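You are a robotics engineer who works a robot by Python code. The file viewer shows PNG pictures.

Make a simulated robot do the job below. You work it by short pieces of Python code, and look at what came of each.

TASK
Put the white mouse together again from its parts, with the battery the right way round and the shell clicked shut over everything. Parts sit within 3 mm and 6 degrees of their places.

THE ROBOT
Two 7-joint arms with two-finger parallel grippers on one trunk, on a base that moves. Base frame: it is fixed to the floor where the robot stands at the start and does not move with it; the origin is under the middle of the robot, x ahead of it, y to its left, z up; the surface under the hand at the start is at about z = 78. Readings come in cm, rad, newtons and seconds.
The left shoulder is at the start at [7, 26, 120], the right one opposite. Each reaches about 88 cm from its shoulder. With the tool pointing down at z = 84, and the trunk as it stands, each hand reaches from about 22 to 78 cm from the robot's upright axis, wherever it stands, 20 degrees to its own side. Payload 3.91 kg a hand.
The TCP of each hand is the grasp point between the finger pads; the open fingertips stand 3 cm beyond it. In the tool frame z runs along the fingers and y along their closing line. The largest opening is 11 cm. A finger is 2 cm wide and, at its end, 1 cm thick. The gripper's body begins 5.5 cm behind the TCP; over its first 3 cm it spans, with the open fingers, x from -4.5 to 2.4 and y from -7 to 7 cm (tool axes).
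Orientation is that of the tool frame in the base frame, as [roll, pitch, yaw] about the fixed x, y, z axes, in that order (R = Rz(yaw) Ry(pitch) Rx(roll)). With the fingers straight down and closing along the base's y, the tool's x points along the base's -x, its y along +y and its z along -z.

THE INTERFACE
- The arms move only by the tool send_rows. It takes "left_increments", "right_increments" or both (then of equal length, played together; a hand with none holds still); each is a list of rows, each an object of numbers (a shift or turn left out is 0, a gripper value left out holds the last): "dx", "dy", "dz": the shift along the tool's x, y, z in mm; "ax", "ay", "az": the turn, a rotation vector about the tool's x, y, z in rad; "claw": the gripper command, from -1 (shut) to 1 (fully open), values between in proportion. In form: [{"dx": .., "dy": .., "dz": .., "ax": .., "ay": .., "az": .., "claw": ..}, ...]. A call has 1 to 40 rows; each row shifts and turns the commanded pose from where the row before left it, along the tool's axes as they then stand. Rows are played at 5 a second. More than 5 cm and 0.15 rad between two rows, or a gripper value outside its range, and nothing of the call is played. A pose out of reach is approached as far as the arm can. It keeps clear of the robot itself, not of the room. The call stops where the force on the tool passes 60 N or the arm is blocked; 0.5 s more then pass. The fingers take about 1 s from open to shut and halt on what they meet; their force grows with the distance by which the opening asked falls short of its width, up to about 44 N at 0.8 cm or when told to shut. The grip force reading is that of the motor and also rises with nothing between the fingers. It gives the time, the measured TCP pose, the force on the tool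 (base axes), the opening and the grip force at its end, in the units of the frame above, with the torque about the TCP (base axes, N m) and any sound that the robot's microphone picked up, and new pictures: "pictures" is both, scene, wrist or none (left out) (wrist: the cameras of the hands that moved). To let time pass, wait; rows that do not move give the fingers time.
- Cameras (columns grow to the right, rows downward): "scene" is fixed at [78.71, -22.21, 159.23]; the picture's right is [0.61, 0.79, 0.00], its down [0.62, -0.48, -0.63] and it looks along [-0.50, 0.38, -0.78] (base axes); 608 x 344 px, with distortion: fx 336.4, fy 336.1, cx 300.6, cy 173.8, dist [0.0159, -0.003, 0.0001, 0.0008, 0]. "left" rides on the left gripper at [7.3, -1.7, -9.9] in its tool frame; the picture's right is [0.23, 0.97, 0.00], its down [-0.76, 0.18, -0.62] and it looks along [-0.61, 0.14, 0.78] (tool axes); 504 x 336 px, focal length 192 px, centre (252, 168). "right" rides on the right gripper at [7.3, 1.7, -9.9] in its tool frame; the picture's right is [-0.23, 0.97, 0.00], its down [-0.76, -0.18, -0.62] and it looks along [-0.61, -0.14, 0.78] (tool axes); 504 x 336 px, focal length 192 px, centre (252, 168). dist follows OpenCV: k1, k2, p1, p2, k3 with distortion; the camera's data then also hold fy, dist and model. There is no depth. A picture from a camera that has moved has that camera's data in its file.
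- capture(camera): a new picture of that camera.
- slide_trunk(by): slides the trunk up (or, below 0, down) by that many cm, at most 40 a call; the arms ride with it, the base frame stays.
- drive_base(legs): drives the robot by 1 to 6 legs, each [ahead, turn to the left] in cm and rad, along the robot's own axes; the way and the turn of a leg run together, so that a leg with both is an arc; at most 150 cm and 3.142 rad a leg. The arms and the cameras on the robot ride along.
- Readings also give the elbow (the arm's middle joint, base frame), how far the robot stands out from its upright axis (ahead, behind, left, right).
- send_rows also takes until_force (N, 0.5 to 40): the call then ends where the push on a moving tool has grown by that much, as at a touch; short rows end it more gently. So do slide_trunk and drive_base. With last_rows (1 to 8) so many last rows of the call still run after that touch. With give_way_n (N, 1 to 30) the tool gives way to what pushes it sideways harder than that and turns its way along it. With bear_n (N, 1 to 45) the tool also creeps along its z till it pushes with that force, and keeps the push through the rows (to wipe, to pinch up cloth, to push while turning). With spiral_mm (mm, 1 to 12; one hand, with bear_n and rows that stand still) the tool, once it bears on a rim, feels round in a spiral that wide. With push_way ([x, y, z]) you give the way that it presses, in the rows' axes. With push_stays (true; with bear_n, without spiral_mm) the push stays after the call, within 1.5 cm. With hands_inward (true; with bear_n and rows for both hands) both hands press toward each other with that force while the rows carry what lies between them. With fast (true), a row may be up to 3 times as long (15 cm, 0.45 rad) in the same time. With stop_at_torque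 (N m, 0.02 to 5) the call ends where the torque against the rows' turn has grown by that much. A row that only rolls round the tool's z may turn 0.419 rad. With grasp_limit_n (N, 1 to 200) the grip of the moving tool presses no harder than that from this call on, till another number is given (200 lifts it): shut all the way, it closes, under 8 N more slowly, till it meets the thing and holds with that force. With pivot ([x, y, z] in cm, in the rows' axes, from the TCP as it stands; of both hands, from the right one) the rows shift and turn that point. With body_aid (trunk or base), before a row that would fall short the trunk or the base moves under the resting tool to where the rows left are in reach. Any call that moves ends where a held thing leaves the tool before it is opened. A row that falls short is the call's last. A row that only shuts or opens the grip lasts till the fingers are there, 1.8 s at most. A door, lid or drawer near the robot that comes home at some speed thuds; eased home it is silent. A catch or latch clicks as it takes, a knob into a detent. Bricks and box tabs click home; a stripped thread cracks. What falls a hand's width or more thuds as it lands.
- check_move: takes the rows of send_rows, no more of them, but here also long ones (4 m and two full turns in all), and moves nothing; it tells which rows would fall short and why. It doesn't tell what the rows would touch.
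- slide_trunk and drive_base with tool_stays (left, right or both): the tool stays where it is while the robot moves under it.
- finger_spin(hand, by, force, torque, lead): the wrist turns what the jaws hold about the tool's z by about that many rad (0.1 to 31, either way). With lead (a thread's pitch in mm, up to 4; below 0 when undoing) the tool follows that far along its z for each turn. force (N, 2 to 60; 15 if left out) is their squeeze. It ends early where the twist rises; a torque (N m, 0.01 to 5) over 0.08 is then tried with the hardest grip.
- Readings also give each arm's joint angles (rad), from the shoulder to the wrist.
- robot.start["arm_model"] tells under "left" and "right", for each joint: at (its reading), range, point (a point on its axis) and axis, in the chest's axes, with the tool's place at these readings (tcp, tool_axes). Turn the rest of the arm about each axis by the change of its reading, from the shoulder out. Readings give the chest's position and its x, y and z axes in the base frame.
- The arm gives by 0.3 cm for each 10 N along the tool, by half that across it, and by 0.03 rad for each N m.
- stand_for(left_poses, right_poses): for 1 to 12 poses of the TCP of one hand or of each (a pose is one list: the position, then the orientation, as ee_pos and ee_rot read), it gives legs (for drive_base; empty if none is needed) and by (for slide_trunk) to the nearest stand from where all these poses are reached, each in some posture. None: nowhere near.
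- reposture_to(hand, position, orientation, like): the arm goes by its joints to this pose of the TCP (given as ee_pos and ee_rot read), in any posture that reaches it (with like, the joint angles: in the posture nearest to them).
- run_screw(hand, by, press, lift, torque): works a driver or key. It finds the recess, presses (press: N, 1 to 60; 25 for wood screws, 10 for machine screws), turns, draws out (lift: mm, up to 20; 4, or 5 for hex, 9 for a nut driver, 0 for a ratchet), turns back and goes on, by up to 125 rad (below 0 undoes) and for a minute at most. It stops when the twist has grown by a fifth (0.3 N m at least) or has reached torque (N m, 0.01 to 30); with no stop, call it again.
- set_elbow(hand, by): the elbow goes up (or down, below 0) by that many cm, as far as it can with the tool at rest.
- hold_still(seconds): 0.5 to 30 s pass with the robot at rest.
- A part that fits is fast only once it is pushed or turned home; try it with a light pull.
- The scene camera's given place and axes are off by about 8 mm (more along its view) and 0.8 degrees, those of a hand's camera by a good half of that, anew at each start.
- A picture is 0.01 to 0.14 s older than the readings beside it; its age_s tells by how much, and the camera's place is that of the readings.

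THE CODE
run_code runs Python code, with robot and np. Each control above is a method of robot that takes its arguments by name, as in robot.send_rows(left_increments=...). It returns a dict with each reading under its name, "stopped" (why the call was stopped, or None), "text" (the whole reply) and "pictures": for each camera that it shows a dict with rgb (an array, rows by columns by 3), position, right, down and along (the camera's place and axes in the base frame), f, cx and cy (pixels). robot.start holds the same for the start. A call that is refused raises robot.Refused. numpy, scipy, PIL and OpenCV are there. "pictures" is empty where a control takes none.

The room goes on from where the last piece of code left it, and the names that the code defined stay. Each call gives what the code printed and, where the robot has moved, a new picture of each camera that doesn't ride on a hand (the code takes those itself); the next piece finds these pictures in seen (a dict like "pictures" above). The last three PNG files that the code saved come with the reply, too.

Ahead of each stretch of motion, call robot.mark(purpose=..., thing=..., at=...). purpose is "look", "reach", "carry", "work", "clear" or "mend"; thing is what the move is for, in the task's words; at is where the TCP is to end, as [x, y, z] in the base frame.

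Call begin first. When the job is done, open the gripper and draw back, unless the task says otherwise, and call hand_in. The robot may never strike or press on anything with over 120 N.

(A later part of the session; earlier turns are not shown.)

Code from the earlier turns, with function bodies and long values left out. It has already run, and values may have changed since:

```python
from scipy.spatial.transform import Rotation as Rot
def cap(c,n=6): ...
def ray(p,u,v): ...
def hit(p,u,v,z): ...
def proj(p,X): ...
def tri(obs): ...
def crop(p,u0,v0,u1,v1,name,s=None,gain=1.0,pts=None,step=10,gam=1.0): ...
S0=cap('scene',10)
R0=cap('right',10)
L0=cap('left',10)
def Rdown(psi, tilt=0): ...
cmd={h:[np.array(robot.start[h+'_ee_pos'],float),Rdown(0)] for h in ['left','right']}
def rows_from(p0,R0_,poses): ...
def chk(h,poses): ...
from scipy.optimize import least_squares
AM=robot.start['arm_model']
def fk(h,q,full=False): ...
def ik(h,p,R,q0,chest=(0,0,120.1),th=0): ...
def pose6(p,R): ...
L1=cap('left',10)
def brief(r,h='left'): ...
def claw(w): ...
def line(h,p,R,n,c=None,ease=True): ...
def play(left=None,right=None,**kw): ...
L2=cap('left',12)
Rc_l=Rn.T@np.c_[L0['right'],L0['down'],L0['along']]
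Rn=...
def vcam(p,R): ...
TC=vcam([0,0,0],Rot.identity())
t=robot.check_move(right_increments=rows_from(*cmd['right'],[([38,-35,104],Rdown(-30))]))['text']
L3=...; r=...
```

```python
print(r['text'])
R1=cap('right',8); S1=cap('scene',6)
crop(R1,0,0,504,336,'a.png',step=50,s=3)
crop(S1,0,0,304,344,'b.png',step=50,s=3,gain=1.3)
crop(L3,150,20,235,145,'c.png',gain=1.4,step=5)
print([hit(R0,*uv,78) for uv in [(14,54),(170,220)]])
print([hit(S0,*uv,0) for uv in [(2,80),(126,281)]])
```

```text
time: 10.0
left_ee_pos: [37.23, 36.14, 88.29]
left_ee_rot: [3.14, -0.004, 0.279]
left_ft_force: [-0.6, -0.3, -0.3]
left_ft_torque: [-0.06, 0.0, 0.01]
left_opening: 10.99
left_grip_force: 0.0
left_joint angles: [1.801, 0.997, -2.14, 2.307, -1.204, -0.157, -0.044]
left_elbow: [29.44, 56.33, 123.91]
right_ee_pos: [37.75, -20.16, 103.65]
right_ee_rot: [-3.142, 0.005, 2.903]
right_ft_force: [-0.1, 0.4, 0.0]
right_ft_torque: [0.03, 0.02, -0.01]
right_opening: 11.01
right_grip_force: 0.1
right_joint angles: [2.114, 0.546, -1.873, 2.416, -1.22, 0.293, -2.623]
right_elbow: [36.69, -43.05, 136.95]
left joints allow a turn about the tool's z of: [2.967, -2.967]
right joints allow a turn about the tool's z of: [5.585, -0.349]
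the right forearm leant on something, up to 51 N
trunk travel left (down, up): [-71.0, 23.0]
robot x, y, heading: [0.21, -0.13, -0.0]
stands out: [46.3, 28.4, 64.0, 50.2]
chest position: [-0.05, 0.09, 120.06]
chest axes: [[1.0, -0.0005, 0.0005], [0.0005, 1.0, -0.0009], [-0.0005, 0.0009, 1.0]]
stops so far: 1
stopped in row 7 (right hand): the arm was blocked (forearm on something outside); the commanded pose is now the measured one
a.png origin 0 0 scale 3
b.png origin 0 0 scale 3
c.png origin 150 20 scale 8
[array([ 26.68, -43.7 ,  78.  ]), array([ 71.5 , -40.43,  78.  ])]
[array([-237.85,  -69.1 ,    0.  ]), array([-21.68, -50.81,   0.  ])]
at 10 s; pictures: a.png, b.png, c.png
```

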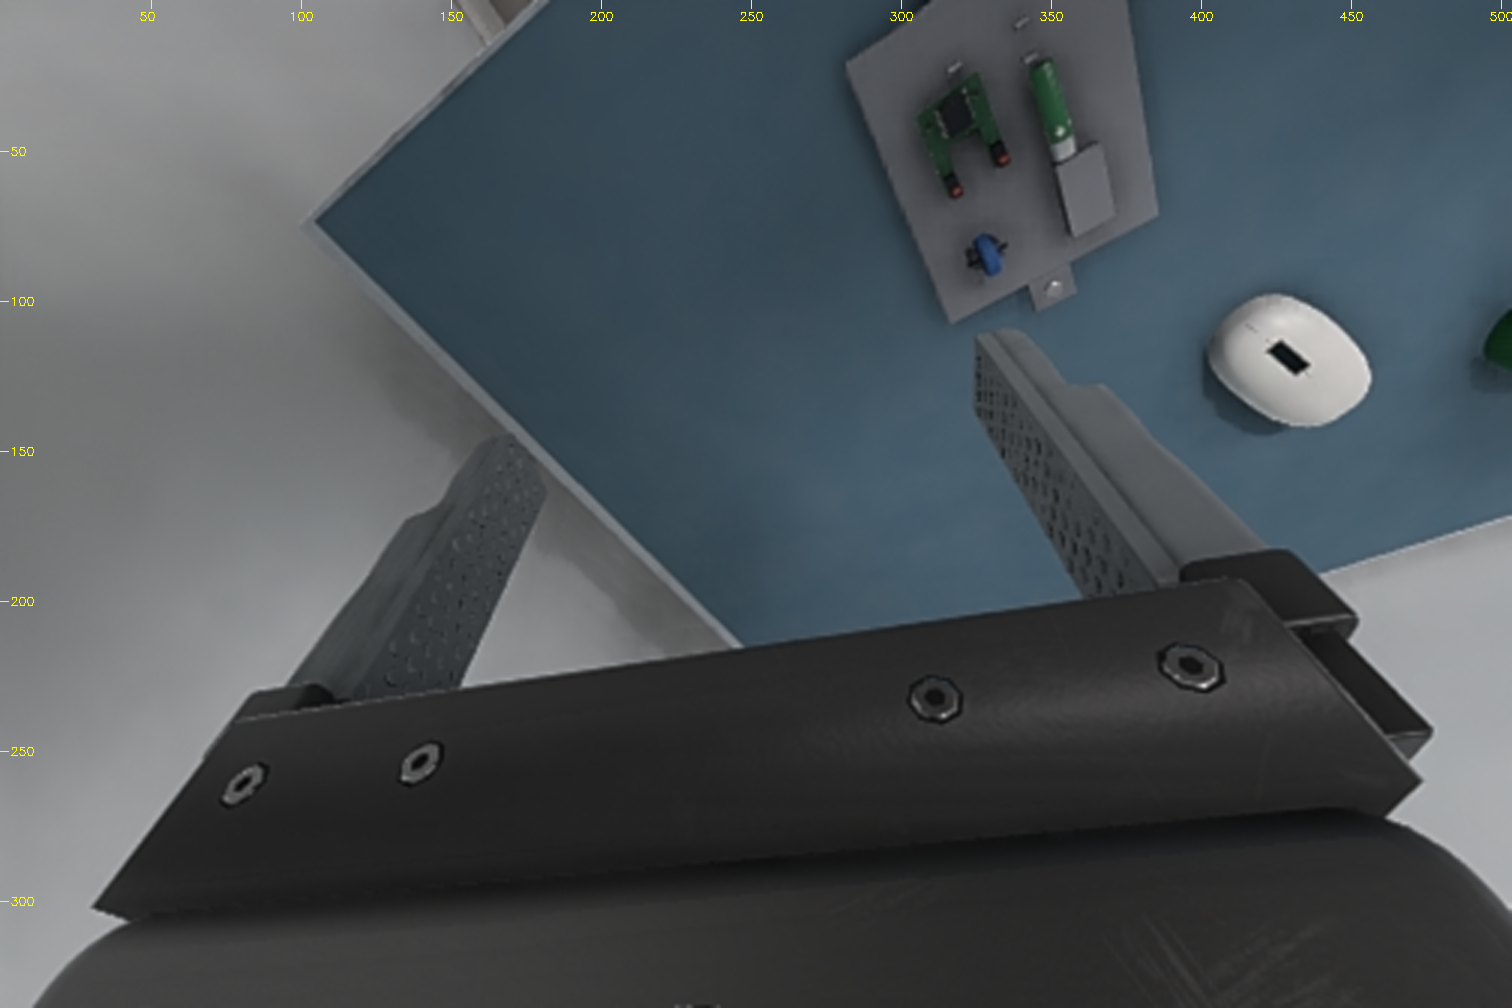

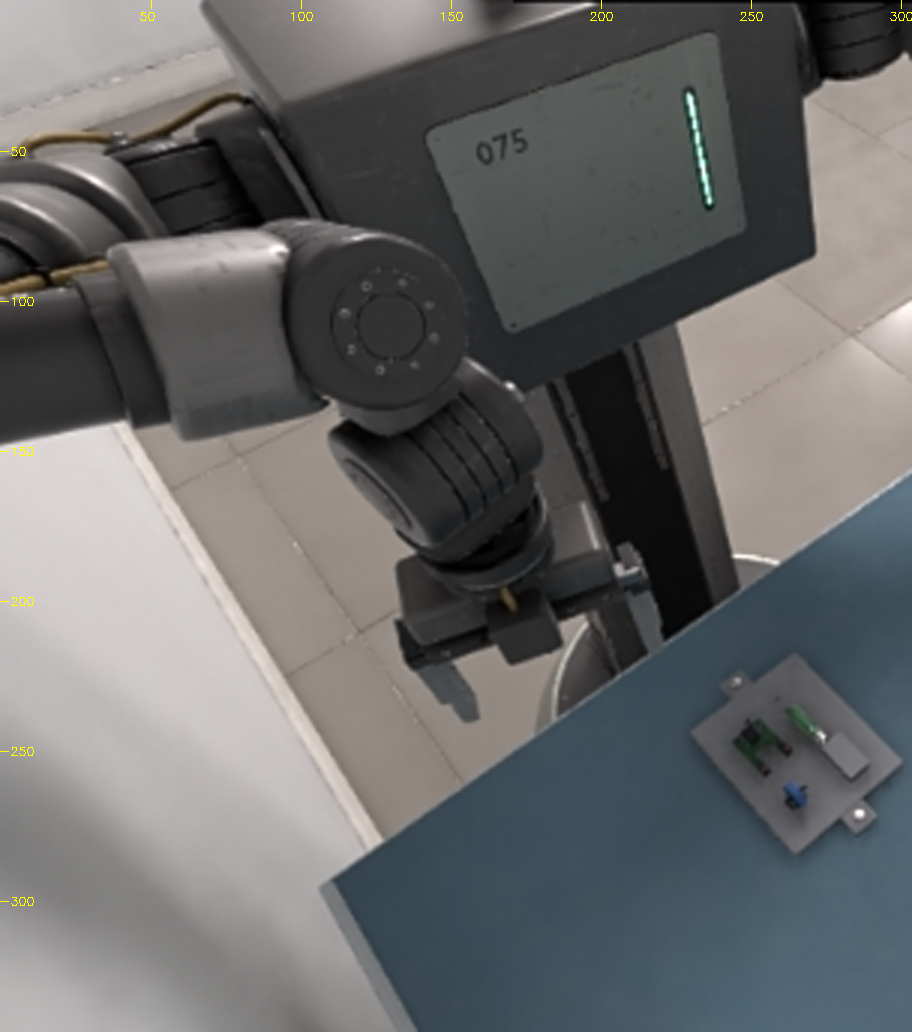

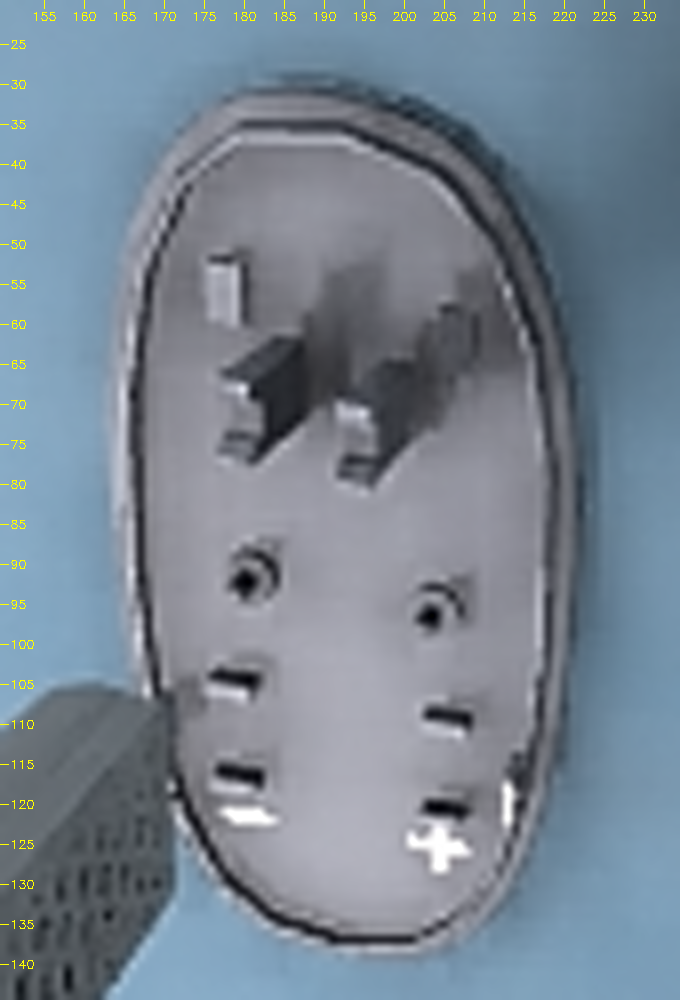

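```python
def ik3(h,p,R,q0,q3,chest=(0,0,120.1)):
    p=np.array(p,float)-chest; rg=np.array(AM[h]['range'])
    def f(q):
        a,b=fk(h,q); return np.r_[a-p,30*(Rot.from_matrix(b)*R.inv()).as_rotvec(),3*(q[2]-q3)]
    s=least_squares(f,np.clip(q0,rg[:,0]+1e-3,rg[:,1]-1e-3),bounds=(rg[:,0],rg[:,1])); return s.x,np.linalg.norm(s.fun)
qr=np.array(r['right_joint angles'])
for p,ps in [([48,-28,106],-25),([52,-28,106],-25),([54,-29,104],-25)]:
    q,e=ik3('right',p,Rdown(ps),qr,-2.45); print(p,q,e)
    for s in [0,.1,.25,.5,.75,1]:
        a,b,pts=fk('right',qr+s*(q-qr),True); print('   ',a+[0,0,120.1],b[:,2],pts[3]+[0,0,120.1],pts[4]+[0,0,120.1])
```

```text
[48, -28, 106] [ 2.39  0.52 -2.45  2.03 -0.92  0.45 -2.93] 1.7518777431581224e-13
    [ 37.81 -20.11 103.69] [ 0.01  0.   -1.  ] [ 36.45 -43.15 136.83] [ 35.51 -20.74 130.1 ]
    [ 38.58 -20.5  103.71] [-0.01 -0.01 -1.  ] [ 36.08 -43.12 137.5 ] [ 36.51 -20.91 130.12]
    [ 39.86 -21.23 103.8 ] [-0.02 -0.01 -1.  ] [ 35.48 -43.1  138.49] [ 38.   -21.35 130.18]
    [ 42.32 -22.85 104.15] [-0.04 -0.01 -1.  ] [ 34.37 -43.09 140.11] [ 40.44 -22.64 130.45]
    [ 45.09 -25.09 104.85] [-0.03 -0.01 -1.  ] [ 33.13 -43.13 141.67] [ 42.71 -24.61 131.02]
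    [ 48. -28. 106.] [ 0. -0. -1.] [ 31.76 -43.22 143.17] [ 44.68 -27.22 131.96]
[52, -28, 106] [ 2.36  0.45 -2.52  1.87 -0.87  0.52 -3.  ] 0.2197661700233761
    [ 37.81 -20.11 103.69] [ 0.01  0.   -1.  ] [ 36.45 -43.15 136.83] [ 35.51 -20.74 130.1 ]
    [ 38.77 -20.27 103.6 ] [-0.02 -0.   -1.  ] [ 36.25 -42.87 137.47] [ 36.89 -20.68 130.01]
    [ 40.46 -20.72 103.54] [-0.04 -0.01 -1.  ] [ 35.89 -42.46 138.43] [ 38.97 -20.87 129.91]
    [ 43.84 -22.13 103.7 ] [-0.06 -0.01 -1.  ] [ 35.18 -41.82 140.03] [ 42.38 -21.94 129.96]
    [ 47.78 -24.51 104.43] [-0.05  0.   -1.  ] [ 34.32 -41.23 141.62] [ 45.54 -23.95 130.5 ]
    [ 51.96 -27.95 105.99] [ 0. -0. -1.] [ 33.3 -40.7 143.2] [ 48.24 -26.8  131.71]
[54, -29, 104] [ 2.32  0.42 -2.57  1.82 -0.81  0.5  -3.  ] 1.0178086587921424
    [ 37.81 -20.11 103.69] [ 0.01  0.   -1.  ] [ 36.45 -43.15 136.83] [ 35.51 -20.74 130.1 ]
    [ 38.83 -20.16 103.39] [-0.02 -0.   -1.  ] [ 36.36 -42.78 137.35] [ 37.08 -20.62 129.82]
    [ 40.65 -20.5  102.99] [-0.05 -0.   -1.  ] [ 36.19 -42.25 138.14] [ 39.43 -20.77 129.39]
    [ 44.41 -21.9  102.58] [-0.07  0.   -1.  ] [ 35.8  -41.4  139.46] [ 43.26 -21.9  128.88]
    [ 48.86 -24.53 102.76] [-0.05  0.01 -1.  ] [ 35.27 -40.62 140.8 ] [ 46.81 -24.1  128.88]
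    [ 53.63 -28.47 103.93] [ 0.01 -0.   -1.  ] [ 34.6  -39.89 142.16] [ 49.84 -27.22 129.7 ]
at 10 s; pictures: none, as the robot has not moved
```

```python
for p,ps,q3 in [([60,-24,104],-35,-2.35),([62,-25,104],-40,-2.35)]:
    q,e=ik3('right',p,Rdown(ps),qr,q3); print(p,q,e)
    for s in [0,.1,.25,.5,.75,1]:
        a,b,pts=fk('right',qr+s*(q-qr),True); print('   ',a+[0,0,120.1],b[:,2],pts[3]+[0,0,120.1],pts[4]+[0,0,120.1])
    for q3_ in (-1.6,-1.9):
        q,e=ik3('right',p,Rdown(ps),qr,q3_); print('  alt',q,e,fk('right',q,True)[2][3]+[0,0,120.1])
```

```text
[60, -24, 104] [ 2.13  0.32 -2.35  1.48 -1.04  0.58 -3.  ] 2.5802210970890096e-14
    [ 37.81 -20.11 103.69] [ 0.01  0.   -1.  ] [ 36.45 -43.15 136.83] [ 35.51 -20.74 130.1 ]
    [ 39.6  -19.69 103.5 ] [-0.02 -0.   -1.  ] [ 36.8  -42.43 136.94] [ 37.8  -20.12 129.9 ]
    [ 42.53 -19.36 103.19] [-0.06 -0.   -1.  ] [ 37.29 -41.33 137.1 ] [ 41.22 -19.52 129.54]
    [ 47.98 -19.75 102.78] [-0.08  0.   -1.  ] [ 38.01 -39.51 137.33] [ 46.75 -19.45 128.98]
    [ 53.91 -21.34 102.89] [-0.06  0.01 -1.  ] [ 38.63 -37.68 137.54] [ 51.83 -20.4  128.84]
    [ 60. -24. 104.] [ 0. -0. -1.] [ 39.15 -35.86 137.71] [ 56.21 -22.1  129.49]
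  alt [ 2.09  0.36 -2.23  1.5  -1.14  0.5  -3.  ] 2.0648419702668863 [ 39.39 -37.16 136.45]
  alt [ 2.11  0.35 -2.28  1.49 -1.1   0.54 -3.  ] 1.2323728163870673 [ 39.29 -36.62 136.99]
[62, -25, 104] [ 2.1   0.3  -2.35  1.36 -1.07  0.61 -3.  ] 0.0025511488570412553
    [ 37.81 -20.11 103.69] [ 0.01  0.   -1.  ] [ 36.45 -43.15 136.83] [ 35.51 -20.74 130.1 ]
    [ 39.84 -19.66 103.48] [-0.03 -0.   -1.  ] [ 36.88 -42.37 136.85] [ 38.09 -20.05 129.88]
    [ 43.15 -19.37 103.12] [-0.06 -0.   -1.  ] [ 37.49 -41.19 136.86] [ 41.93 -19.42 129.46]
    [ 49.19 -19.96 102.62] [-0.09  0.   -1.  ] [ 38.41 -39.21 136.84] [ 48.08 -19.46 128.79]
    [ 55.6  -21.91 102.73] [-0.06  0.01 -1.  ] [ 39.21 -37.23 136.76] [ 53.61 -20.67 128.61]
    [ 62. -25. 104.] [ 0.  0. -1.] [ 39.89 -35.24 136.64] [ 58.23 -22.65 129.36]
  alt [ 2.07  0.34 -2.25  1.38 -1.15  0.54 -3.  ] 2.110725024550066 [ 39.98 -36.41 135.76]
  alt [ 2.08  0.32 -2.3   1.37 -1.12  0.57 -3.  ] 1.271902371417655 [ 39.93 -35.9  136.17]
at 10 s; pictures: none, as the robot has not moved
```

```python
q,e=ik3('right',[60,-24,104],Rdown(-48),qr,-2.35); print(q,e)
robot.mark(purpose='mend',thing='right arm off the wall and clear of the parts',at=[60,-24,104])
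r=robot.reposture_to(hand='right',position=[60,-24,104],orientation=[float(x) for x in Rdown(-48).as_euler('xyz')],like=[float(x) for x in q])
print(r['text']); cmd['right']=[np.array([60,-24,104.]),Rdown(-48)]
L3b=cap('left',12); print(L3b['position'])
R2=cap('right',8)
crop(R2,0,0,504,336,'a.png',step=50,s=3)
crop(L3b,150,20,235,145,'c.png',gain=1.4,step=5)
```

```text
[ 2.13  0.32 -2.35  1.48 -1.04  0.58 -2.77] 3.1123066945068262e-12
time: 12.1
left_ee_pos: [37.11, 35.91, 88.4]
left_ee_rot: [3.14, -0.002, 0.279]
left_ft_force: [0.2, 0.4, 0.6]
left_ft_torque: [0.03, -0.01, -0.03]
left_opening: 10.99
left_grip_force: 0.1
left_joint angles: [1.803, 0.995, -2.14, 2.309, -1.206, -0.154, -0.04]
left_elbow: [29.44, 56.33, 123.91]
right_ee_pos: [59.99, -24.13, 104.1]
right_ee_rot: [-3.138, -0.002, 2.307]
right_ft_force: [0.2, 0.0, -0.7]
right_ft_torque: [0.0, 0.01, -0.02]
right_opening: 11.01
right_grip_force: 0.1
right_joint angles: [2.131, 0.323, -2.346, 1.473, -1.045, 0.585, -2.78]
right_elbow: [39.07, -35.89, 137.78]
the right forearm leant on something, up to 6 N
trunk travel left (down, up): [-71.0, 23.0]
robot x, y, heading: [0.22, -0.13, -0.0]
stands out: [66.0, 28.4, 63.9, 44.1]
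chest position: [0.02, 0.14, 119.93]
chest axes: [[1.0, 0.0, -0.0001], [0.0, 1.0, -0.0002], [0.0001, 0.0002, 1.0]]
stops so far: 1
[43.72 39.66 98.26]
a.png origin 0 0 scale 3
c.png origin 150 20 scale 8
at 12 s; pictures: scene, a.png, c.png
```

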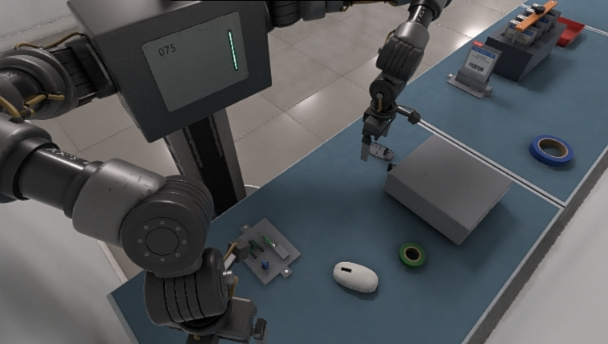

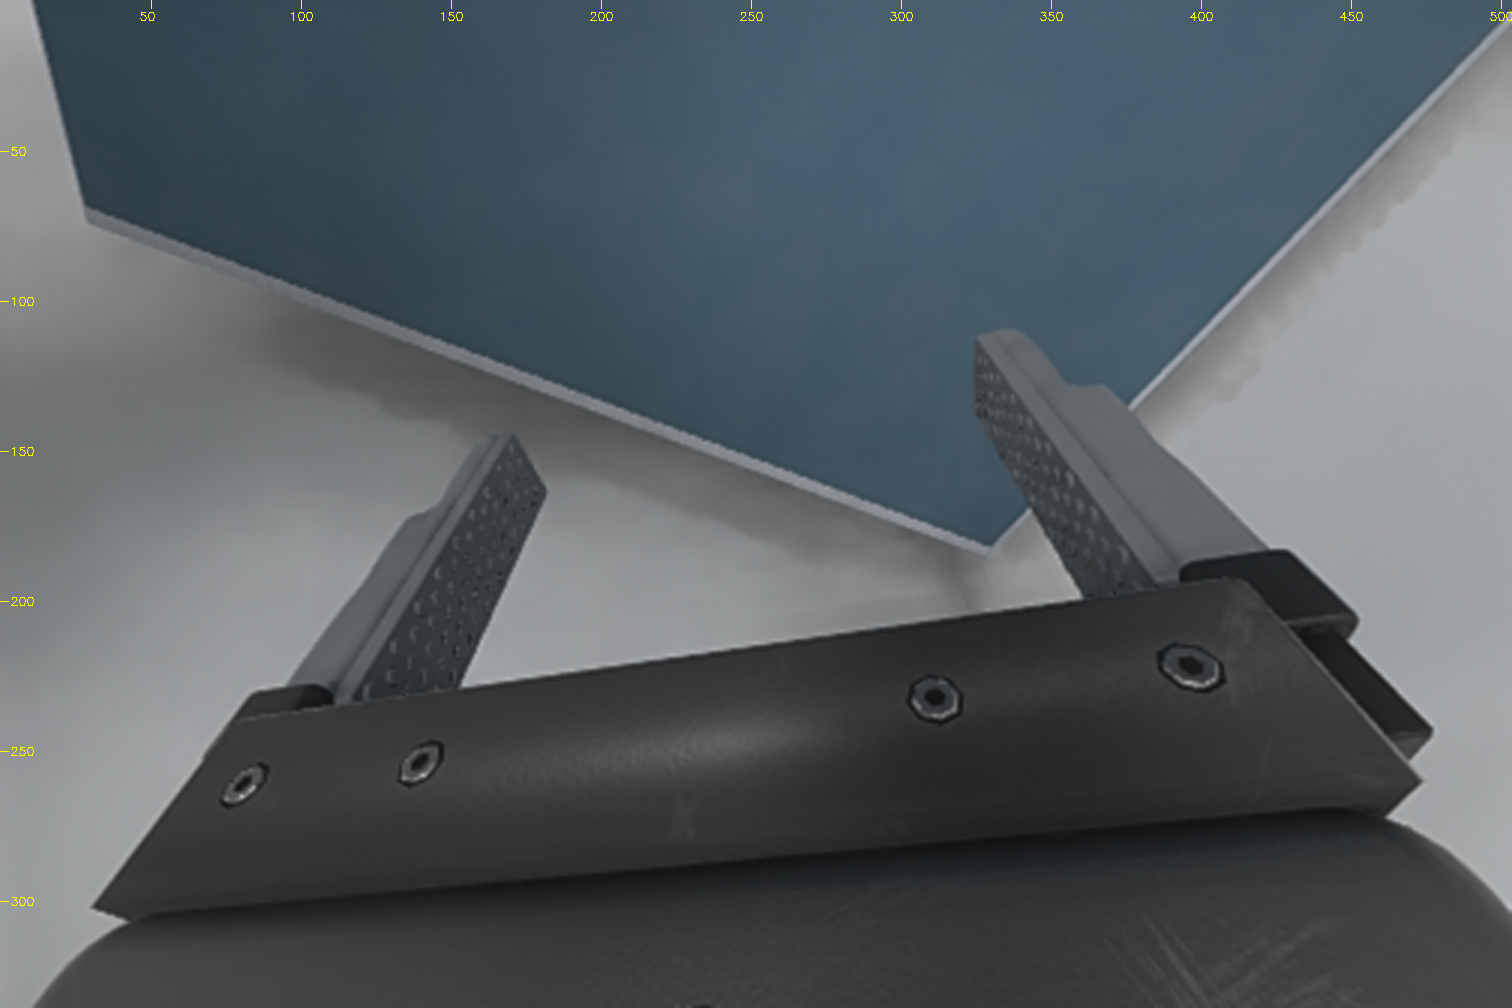

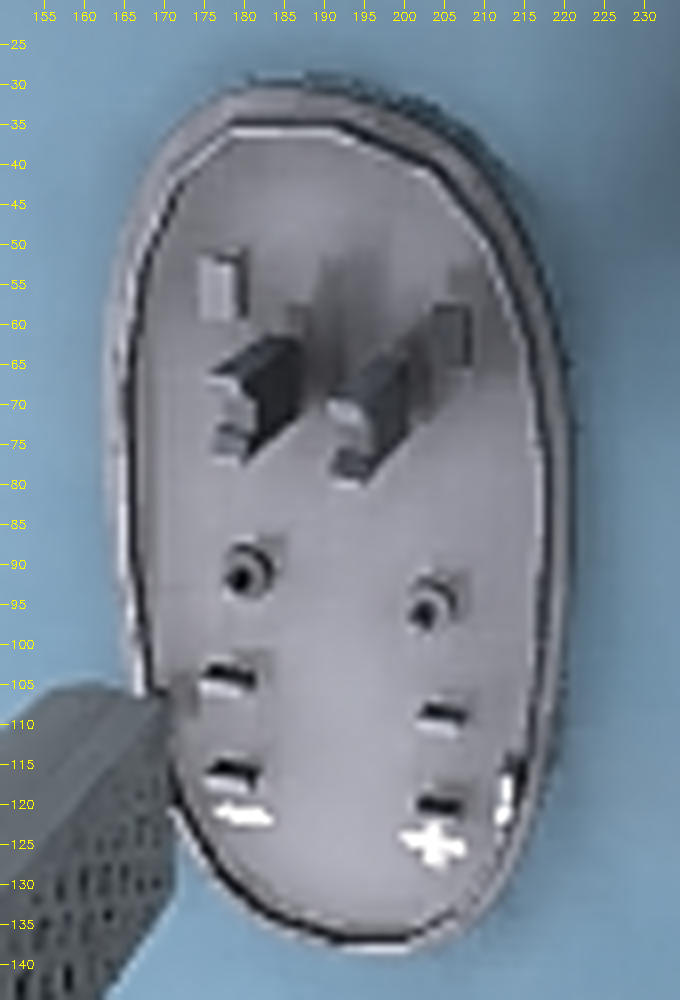

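```python
def tcp_of(p,R): return p['position']-R.apply([7.3,-1.7,-9.9])
R_=Rot.from_euler('xyz',[3.1405,-0.002,0.279])
print(tcp_of(L3,R_),tcp_of(L3b,R_))
cmd['left']=[np.array([37.15,36.0,88.37]),R_]
print(robot.check_move(left_increments=rows_from(*cmd['left'],[([39.5,1,87],Rdown(187)),([38.3,-8.5,82],Rdown(187))]))['text'])
robot.mark(purpose='reach',thing='circuit board',at=[38.3,-8.5,85])
r=play(line('left',[40,1,87],Rdown(187),13,claw(4.5)))
print(r['left_elbow'],r['chest position'])
L4=cap('left',12); print(L4['position'],tcp_of(L4,cmd['left'][1]))
crop(L4,0,0,504,336,'a.png',step=50)
crop(L4,270,55,400,185,'b.png',gain=1.5,step=5)
```

```text
[37.25 36.08 88.28] [37.19 36.01 88.35]
every row is in reach
t 15.3 stop None pos [39.99, 0.96, 86.93] rot [-3.136, -0.003, 0.124] F [0.1, 0.7, 0.4] T [-0.02, -0.02, -0.01] open 4.53 grip 0.2 q [1.66, -0.03, -1.936, 1.902, -1.201, -0.031, 0.463]
{"left joints allow a turn about the tool's z of": [3.665, -2.443], 'stops so far': 1}
[44.77, 21.96, 122.12] [0.03, 0.12, 119.98]
[47.21  3.53 96.81] [40.17  0.95 86.91]
a.png origin 0 0 scale 2
b.png origin 270 55 scale 8
at 15 s; pictures: scene, a.png, b.png
```

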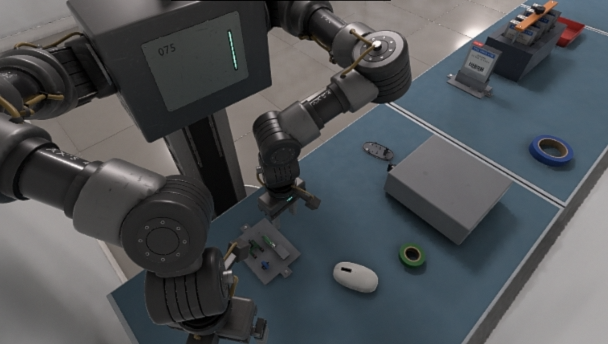

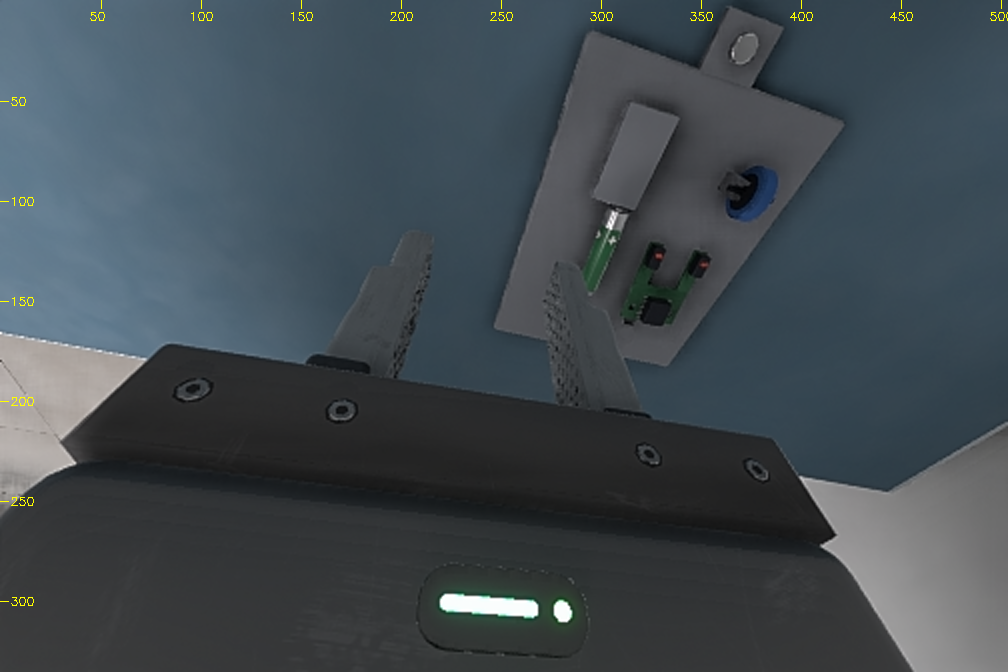

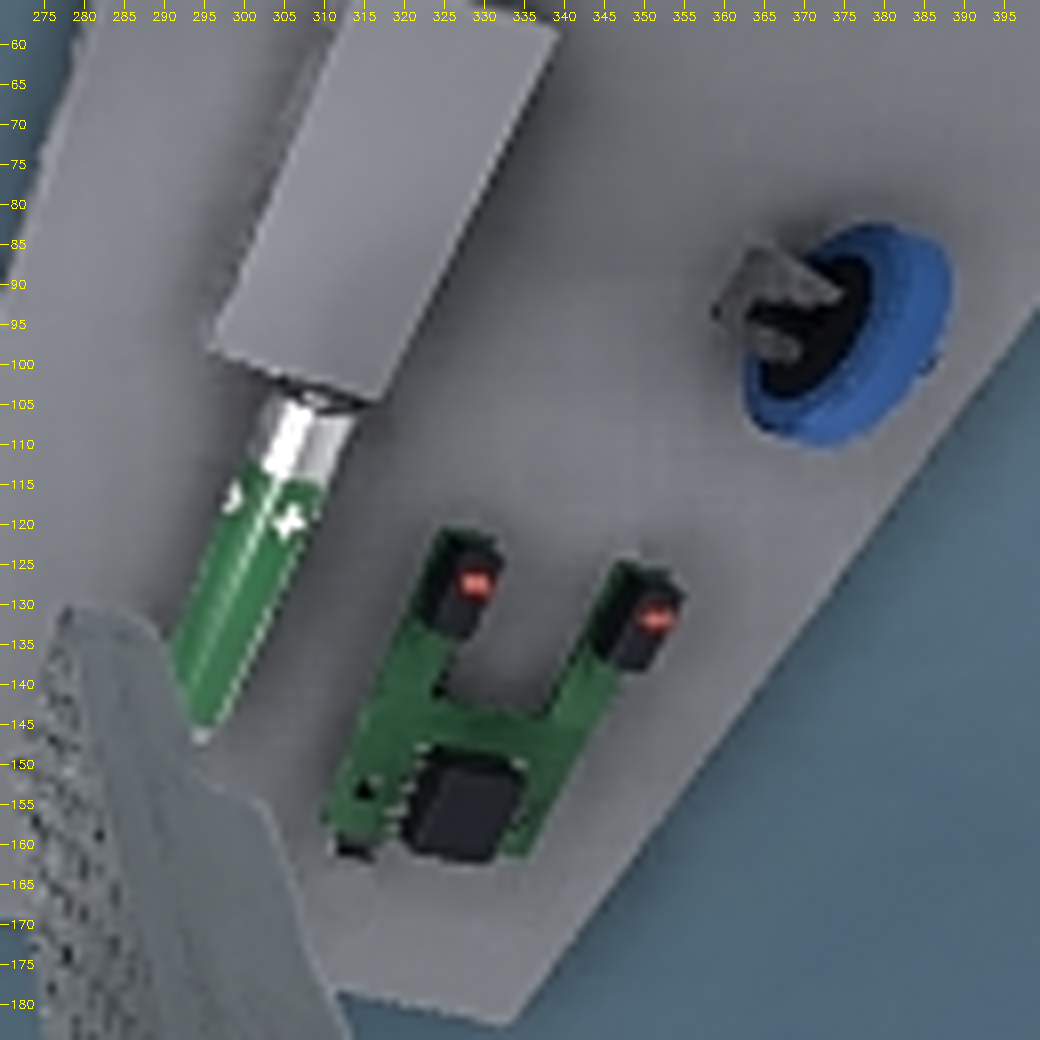

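```python
crop(L4,285,0,430,75,'a.png',gain=1.6,step=5)
crop(L4,295,110,365,190,'b.png',gain=2.2,step=5,gam=0.8)
crop(L4,175,105,305,190,'c.png',gain=1.6,step=5)
```

```text
a.png origin 285 0 scale 9
b.png origin 295 110 scale 13
c.png origin 175 105 scale 10
at 15 s; pictures: a.png, b.png, c.png
```

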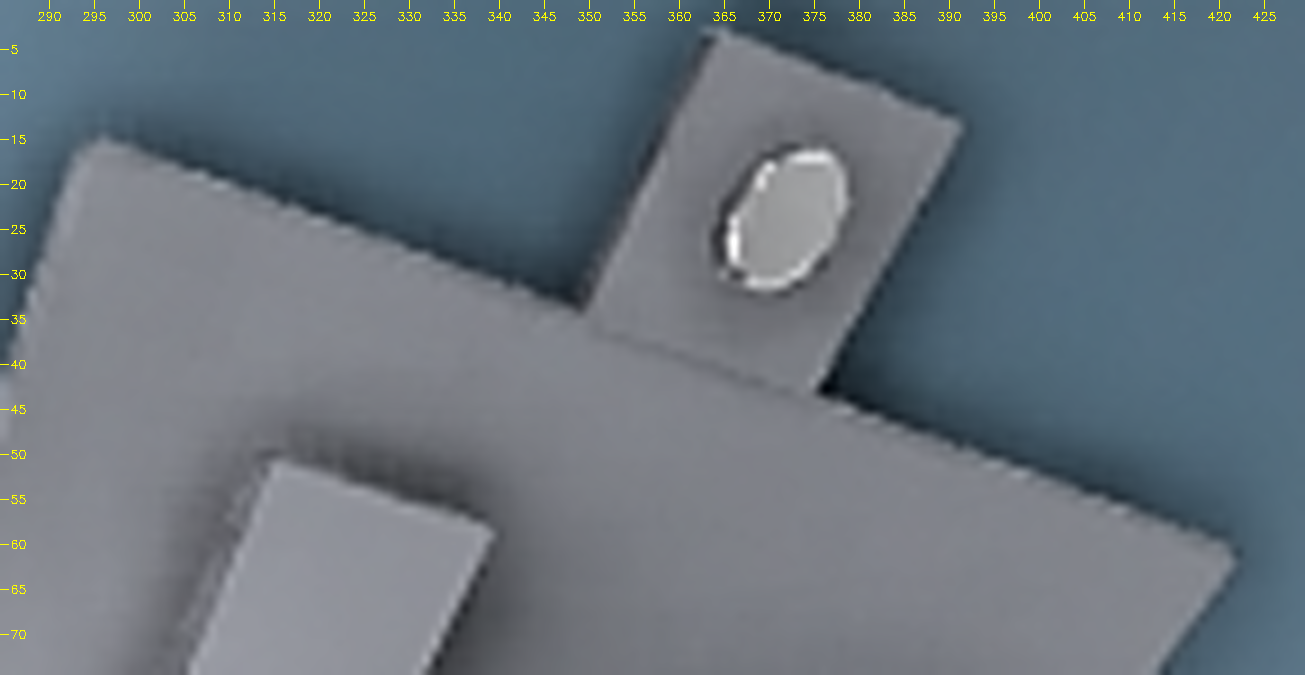

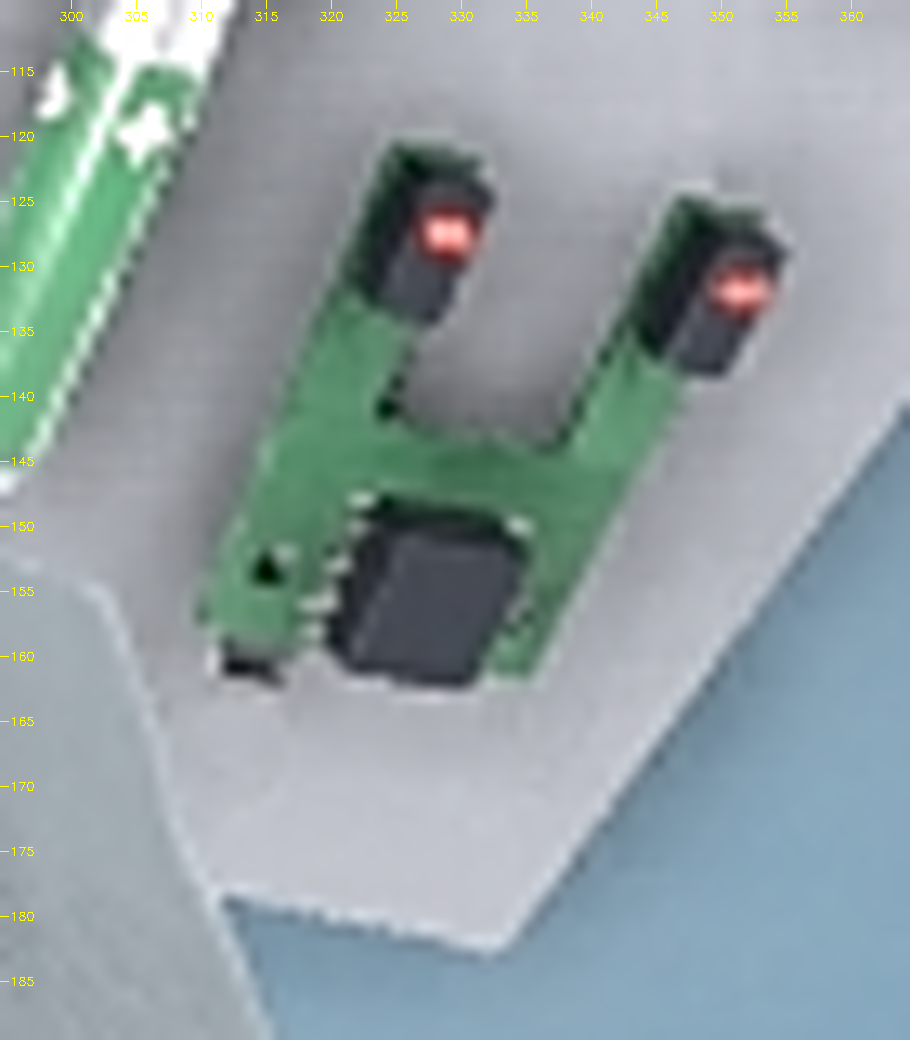

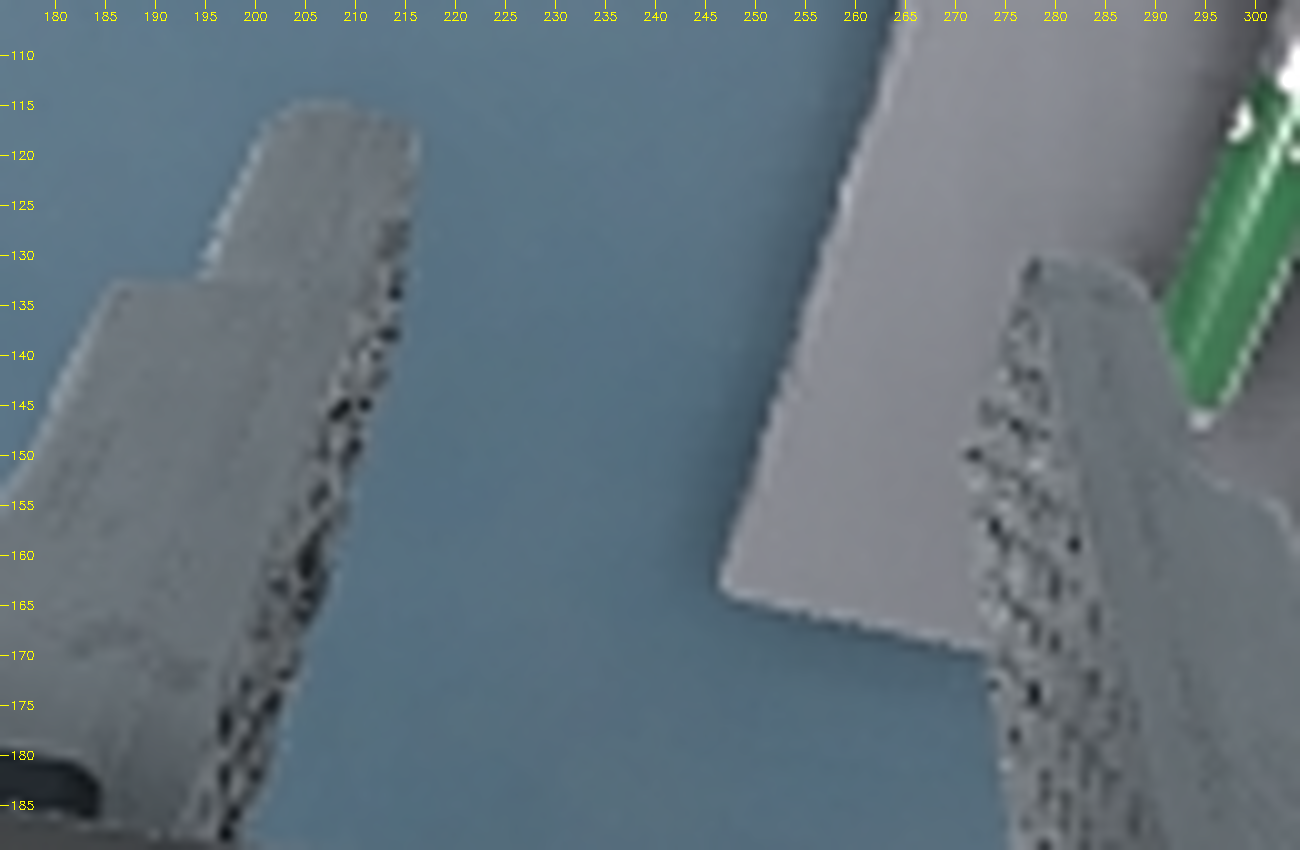

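```python
V={}
def addview(n,p,kind,obs,cmdpose=None):
    M=np.c_[p['right'],p['down'],p['along']]; M=Rot.from_matrix(M).as_matrix(); pos=np.array(p['position'],float)
    if cmdpose is not None: pos=0.6*pos+0.4*(vcam(*cmdpose)['position']+[0.03,0,-0.05])
    V[n]=dict(p=p,kind=kind,obs=dict(obs),M=M,pos=pos)
addview('S0',S0,'S',dict(c1=(229.3,243.5),c2=(264.5,217),c3=(300.7,253.1),c4=(264.7,284.7),bolt1=(245,226.8),bolt2=(286,271),sw1=(254.3,255.8),sw2=(261.6,248.8),blk1=(273.4,249),blk2=(279.4,243.2),blk3=(289.2,253.3),blk4=(283,259),slot1=(341,268),slot2=(351,270.5),plus=(366.4,148.7),minus=(370,143.7)))
addview('R0',R0,'R',dict(c1=(207.5,54.5),c2=(283,25.2),c3=(299,118),c4=(240,135),bolt1=(241.3,32.5),bolt2=(270,132),sw1=(239.7,98),sw2=(253.2,92.7),blk1=(268.8,98.5),blk2=(281,94.3),blk3=(285.3,115.8),blk4=(274,119),hole1=(232.3,77.3)))
addview('L0',L0,'L',dict(slot1=(68.2,55.5),slot2=(78.2,71.8)))
addview('L1',L1,'L',dict(c2=(372.7,195),c1=(402,211),c3=(434,152.8),c4=(462.8,175),bolt1=(383,205.6),bolt2=(454.2,161.3),minus=(219.3,100),plus=(234.4,104.4),rib1=(221.3,88.3),rib2=(237.6,93.3),rib3=(219.6,96),rib4=(235.6,101),pinL=(224.5,80.5),pinR=(238.6,84.8)),([38,40,101],Rdown(203)))
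addview('L2',L2,'L',dict(c2=(428.3,248.7),c1=(461.7,265),minus=(216.9,132.1),plus=(241.5,138.3),rib1=(220.3,114.2),rib2=(247.9,122.5),rib3=(217.4,126.4),rib4=(244.1,133.8),pinL=(225.7,102.4),pinR=(249.6,109.6),sw2=(500.2,245.8)),([35.3,40.4,86],Rdown(203)))
addview('L3',L3,'L',dict(minus=(180.3,121.4),plus=(204.2,125.3),rib1=(178.8,104.3),rib2=(205.5,109),rib3=(179.4,116.2),rib4=(205.1,120.3),pinL=(180.1,92),pinR=(203.2,96.4)))
addview('L3b',L3b,'L',dict(minus=(179.7,121.2),plus=(203.5,124.9),rib1=(178.1,103.9),rib2=(204.8,108.6),rib3=(178.7,115.9),rib4=(204.3,120.1),pinL=(179.5,91.6),pinR=(202.5,95.9)))
addview('L4',L4,'L',dict(c3=(295.5,14.3),c4=(422.5,60.8),c1=(333.2,183),c2=(246.8,164.3),bolt2=(372.2,24),blk3=(314.8,50.2),blk4=(339.6,58.3),blk2=(296.3,98.3),blk1=(317,104.8),sw2=(328.9,127.4),sw1=(351.7,131.7),hole2=(315,153.3)),([40,1,87],Rdown(187)))
FING=[((1,-5.5,3),(170.2,107.5)),((-1,-5.5,3),(171.3,131.5)),((1,5.5,3),(317.3,138.3)),((-1,5.5,3),(307.7,158.5)),((1,-2.26,3),(216.5,117.2)),((1,2.26,3),(277.3,129.8)),((-1,2.26,3),(271,150.5))]
Mn=Rot.from_matrix(np.array([[0.2271,-0.7611,-0.6076],[0.9739,0.1772,0.1420],[0,-0.6240,0.7815]])).as_matrix()
def mkcam(p,M,pos):
    q=dict(p); q.update(position=pos,right=M[:,0],down=M[:,1],along=M[:,2]); return q
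def BA(extra=None,verbose=True):
    global PT,CAM,MOUNT,TCc,FP
    vs=list(V); cnt={}
    for v in vs:
        for k in V[v]['obs']: cnt.setdefault(k,[]).append(v)
    names=[k for k in cnt if len(cnt[k])>1]
    X0=np.array([np.mean([hit(V[v]['p'],*V[v]['obs'][k],79) for v in cnt[k]],0) for k in names])
    def un(x):
        m={k:x[6*i:6*i+6] for i,k in enumerate('LRS')}; fp=x[18:20]; o=20; cams={}
        for v in vs:
            d=x[o:o+6]; o+=6; w=V[v]; mm=m[w['kind']]
            M=Rot.from_rotvec(d[3:]).as_matrix()@w['M']
            cams[v]=(mkcam(w['p'],M@Rot.from_rotvec(mm[3:]).as_matrix(),w['pos']+d[:3]+M@mm[:3]),d)
        tc=mkcam(TC,Mn@Rot.from_rotvec(m['L'][3:]).as_matrix(),np.array([7.3,-1.7,-9.9])+Mn@m['L'][:3])
        return m,fp,cams,tc,dict(zip(names,x[o:].reshape(-1,3)))
    def f(x):
        m,fp,cams,tc,P_=un(x); r=[m['L'][:3]/.35,m['L'][3:]/.007,m['R'][:3]/.35,m['R'][3:]/.007,m['S'][:3]/.8,m['S'][3:]/.014,fp/[.1,.1]]
        for v in vs:
            c,d=cams[v]; r+=[d[:3]/.06,d[3:]/.002]
            ks=[k for k in V[v]['obs'] if k in P_]
            if ks: r.append(((proj(c,[P_[k] for k in ks])-[V[v]['obs'][k] for k in ks])/.35).ravel())
        r.append(((proj(tc,[[a[0]*(1+fp[0]),a[1],a[2]+fp[1]] for a,b in FING])-[b for a,b in FING])/.5).ravel())
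        r.append(np.array([P_[k][2]-P_['c1'][2] for k in ['c2','c3','c4']]+[P_[k][2]-P_['blk1'][2] for k in ['blk2','blk3','blk4']]+[P_['plus'][2]-P_['minus'][2],P_['pinL'][2]-P_['pinR'][2],P_['bolt1'][2]-P_['bolt2'][2]]+[P_[k][2]-P_['rib1'][2] for k in ['rib2','rib3','rib4']])/.02)
        r.append([(P_['plus'][2]-P_['c1'][2])/.2])
        if extra: r.append(extra(P_))
        return np.concatenate(r)
    s=least_squares(f,np.r_[np.zeros(20+6*len(vs)),X0.ravel()],loss='soft_l1',f_scale=2,x_scale='jac')
    MOUNT,FP,cams,TCc,PT=un(s.x); CAM={v:cams[v][0] for v in vs}
    sd=np.sqrt(np.diag(np.linalg.inv(s.jac.T@s.jac)))
    print('cost',s.cost,'cam in tool',TCc['position'],'rot deg',np.degrees(MOUNT['L'][3:]),'sd',sd[:3],np.degrees(sd[3:6]),'fp',FP)
    if verbose:
        for v in vs:
            e={k:np.round(proj(CAM[v],PT[k])[0]-uv,1).tolist() for k,uv in V[v]['obs'].items() if k in PT}
            print(v,cams[v][1][:3],cams[v][1][3:]*1000,{k:x for k,x in e.items() if np.abs(x).max()>.6})
        for k,sdd in zip(names,sd[20+6*len(vs):].reshape(-1,3)): print(k,PT[k],sdd)
BA(); print(MOUNT)
```

```text
cost 30.11882123983935 cam in tool [  7.14  -1.13 -10.  ] rot deg [-0.22 -0.08  0.18] sd [0.05 0.08 0.09] [0.17 0.15 0.13] fp [-0.05 -0.02]
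S0 [ 0. -0. -0.] [-0.29  0.03  0.  ] {'blk1': [-0.5, -0.7]}
R0 [ 0.01  0.01 -0.01] [ 0.21 -0.37  0.22] {}
L0 [ 0.  0. -0.] [ 0.02 -0.03  0.02] {}
L1 [ 0.01 -0.01  0.02] [-0.89 -0.17  0.78] {'c1': [-0.7, -0.2], 'bolt1': [0.9, 0.2]}
L2 [ 0.03  0.04 -0.04] [ 2.19 -0.39 -1.7 ] {}
L3 [-0.04 -0.    0.02] [-0.    1.03  0.05] {}
L3b [-0.   -0.02 -0.  ] [-0.43 -0.05  0.35] {}
L4 [-0.01 -0.01  0.01] [-0.77  0.27  0.48] {}
c1 [ 34.33 -13.27  78.07] [0.11 0.12 0.15]
c2 [33.31 -1.33 78.07] [0.09 0.09 0.15]
c3 [48.25 -0.12 78.08] [0.07 0.08 0.15]
c4 [ 49.25 -12.01  78.07] [0.09 0.12 0.15]
bolt1 [32.74 -7.36 78.15] [0.11 0.11 0.16]
bolt2 [49.79 -6.01 78.16] [0.08 0.1  0.16]
sw1 [ 41.72 -10.05  78.89] [0.09 0.11 0.16]
sw2 [41.35 -7.49 79.02] [0.09 0.1  0.15]
blk1 [42.95 -5.12 78.83] [0.08 0.1  0.16]
blk2 [42.78 -2.97 78.83] [0.08 0.09 0.16]
blk3 [46.74 -2.57 78.83] [0.07 0.09 0.16]
blk4 [46.94 -4.79 78.83] [0.08 0.1  0.16]
slot1 [58.07  4.75 80.03] [0.1  0.12 0.24]
slot2 [60.22  6.03 80.64] [0.1  0.12 0.24]
plus [32.56 39.07 78.18] [0.1  0.05 0.19]
minus [31.69 41.57 78.18] [0.11 0.05 0.19]
rib1 [33.6  42.25 78.27] [0.1  0.05 0.21]
rib2 [34.47 39.61 78.27] [0.09 0.05 0.21]
rib3 [32.32 41.84 78.27] [0.11 0.05 0.21]
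rib4 [33.21 39.2  78.27] [0.1  0.05 0.21]
pinL [35.   42.45 78.49] [0.09 0.05 0.22]
pinR [35.72 40.28 78.49] [0.09 0.04 0.22]
{'L': array([ 0.52,  0.28,  0.1 , -0.  , -0.  ,  0.  ]), 'R': array([ 0.39,  0.01,  0.58, -0.  ,  0.  ,  0.  ]), 'S': array([-0.21,  0.23, -0.15, -0.01, -0.01,  0.01])}
at 15 s; pictures: none, as the robot has not moved
```

```python
r=play(line('left',[38.8,-9.15,84.3],Rdown(188),6))
L5=cap('left',12); L5c=tuple(cmd['left']); print(tcp_of(L5,cmd['left'][1]))
crop(L5,0,0,504,336,'a.png',step=50)
crop(L5,215,55,305,135,'b.png',gain=2.2,step=5,gam=.8)
crop(L5,130,0,340,160,'c.png',gain=1.8,step=10)
```

```text
t 17.1 stop None pos [38.99, -9.18, 84.17] rot [-3.141, -0.003, 0.135] F [-0.5, 0.0, 0.3] T [-0.01, 0.0, -0.03] open 4.53 grip 0.0 q [1.593, -0.295, -1.95, 1.595, -1.187, 0.009, 0.454]
{"left joints allow a turn about the tool's z of": [3.491, -2.618], 'stops so far': 1}
[39.12 -9.24 84.19]
a.png origin 0 0 scale 2
b.png origin 215 55 scale 13
c.png origin 130 0 scale 6
at 17 s; pictures: scene, a.png, b.png, c.png
```

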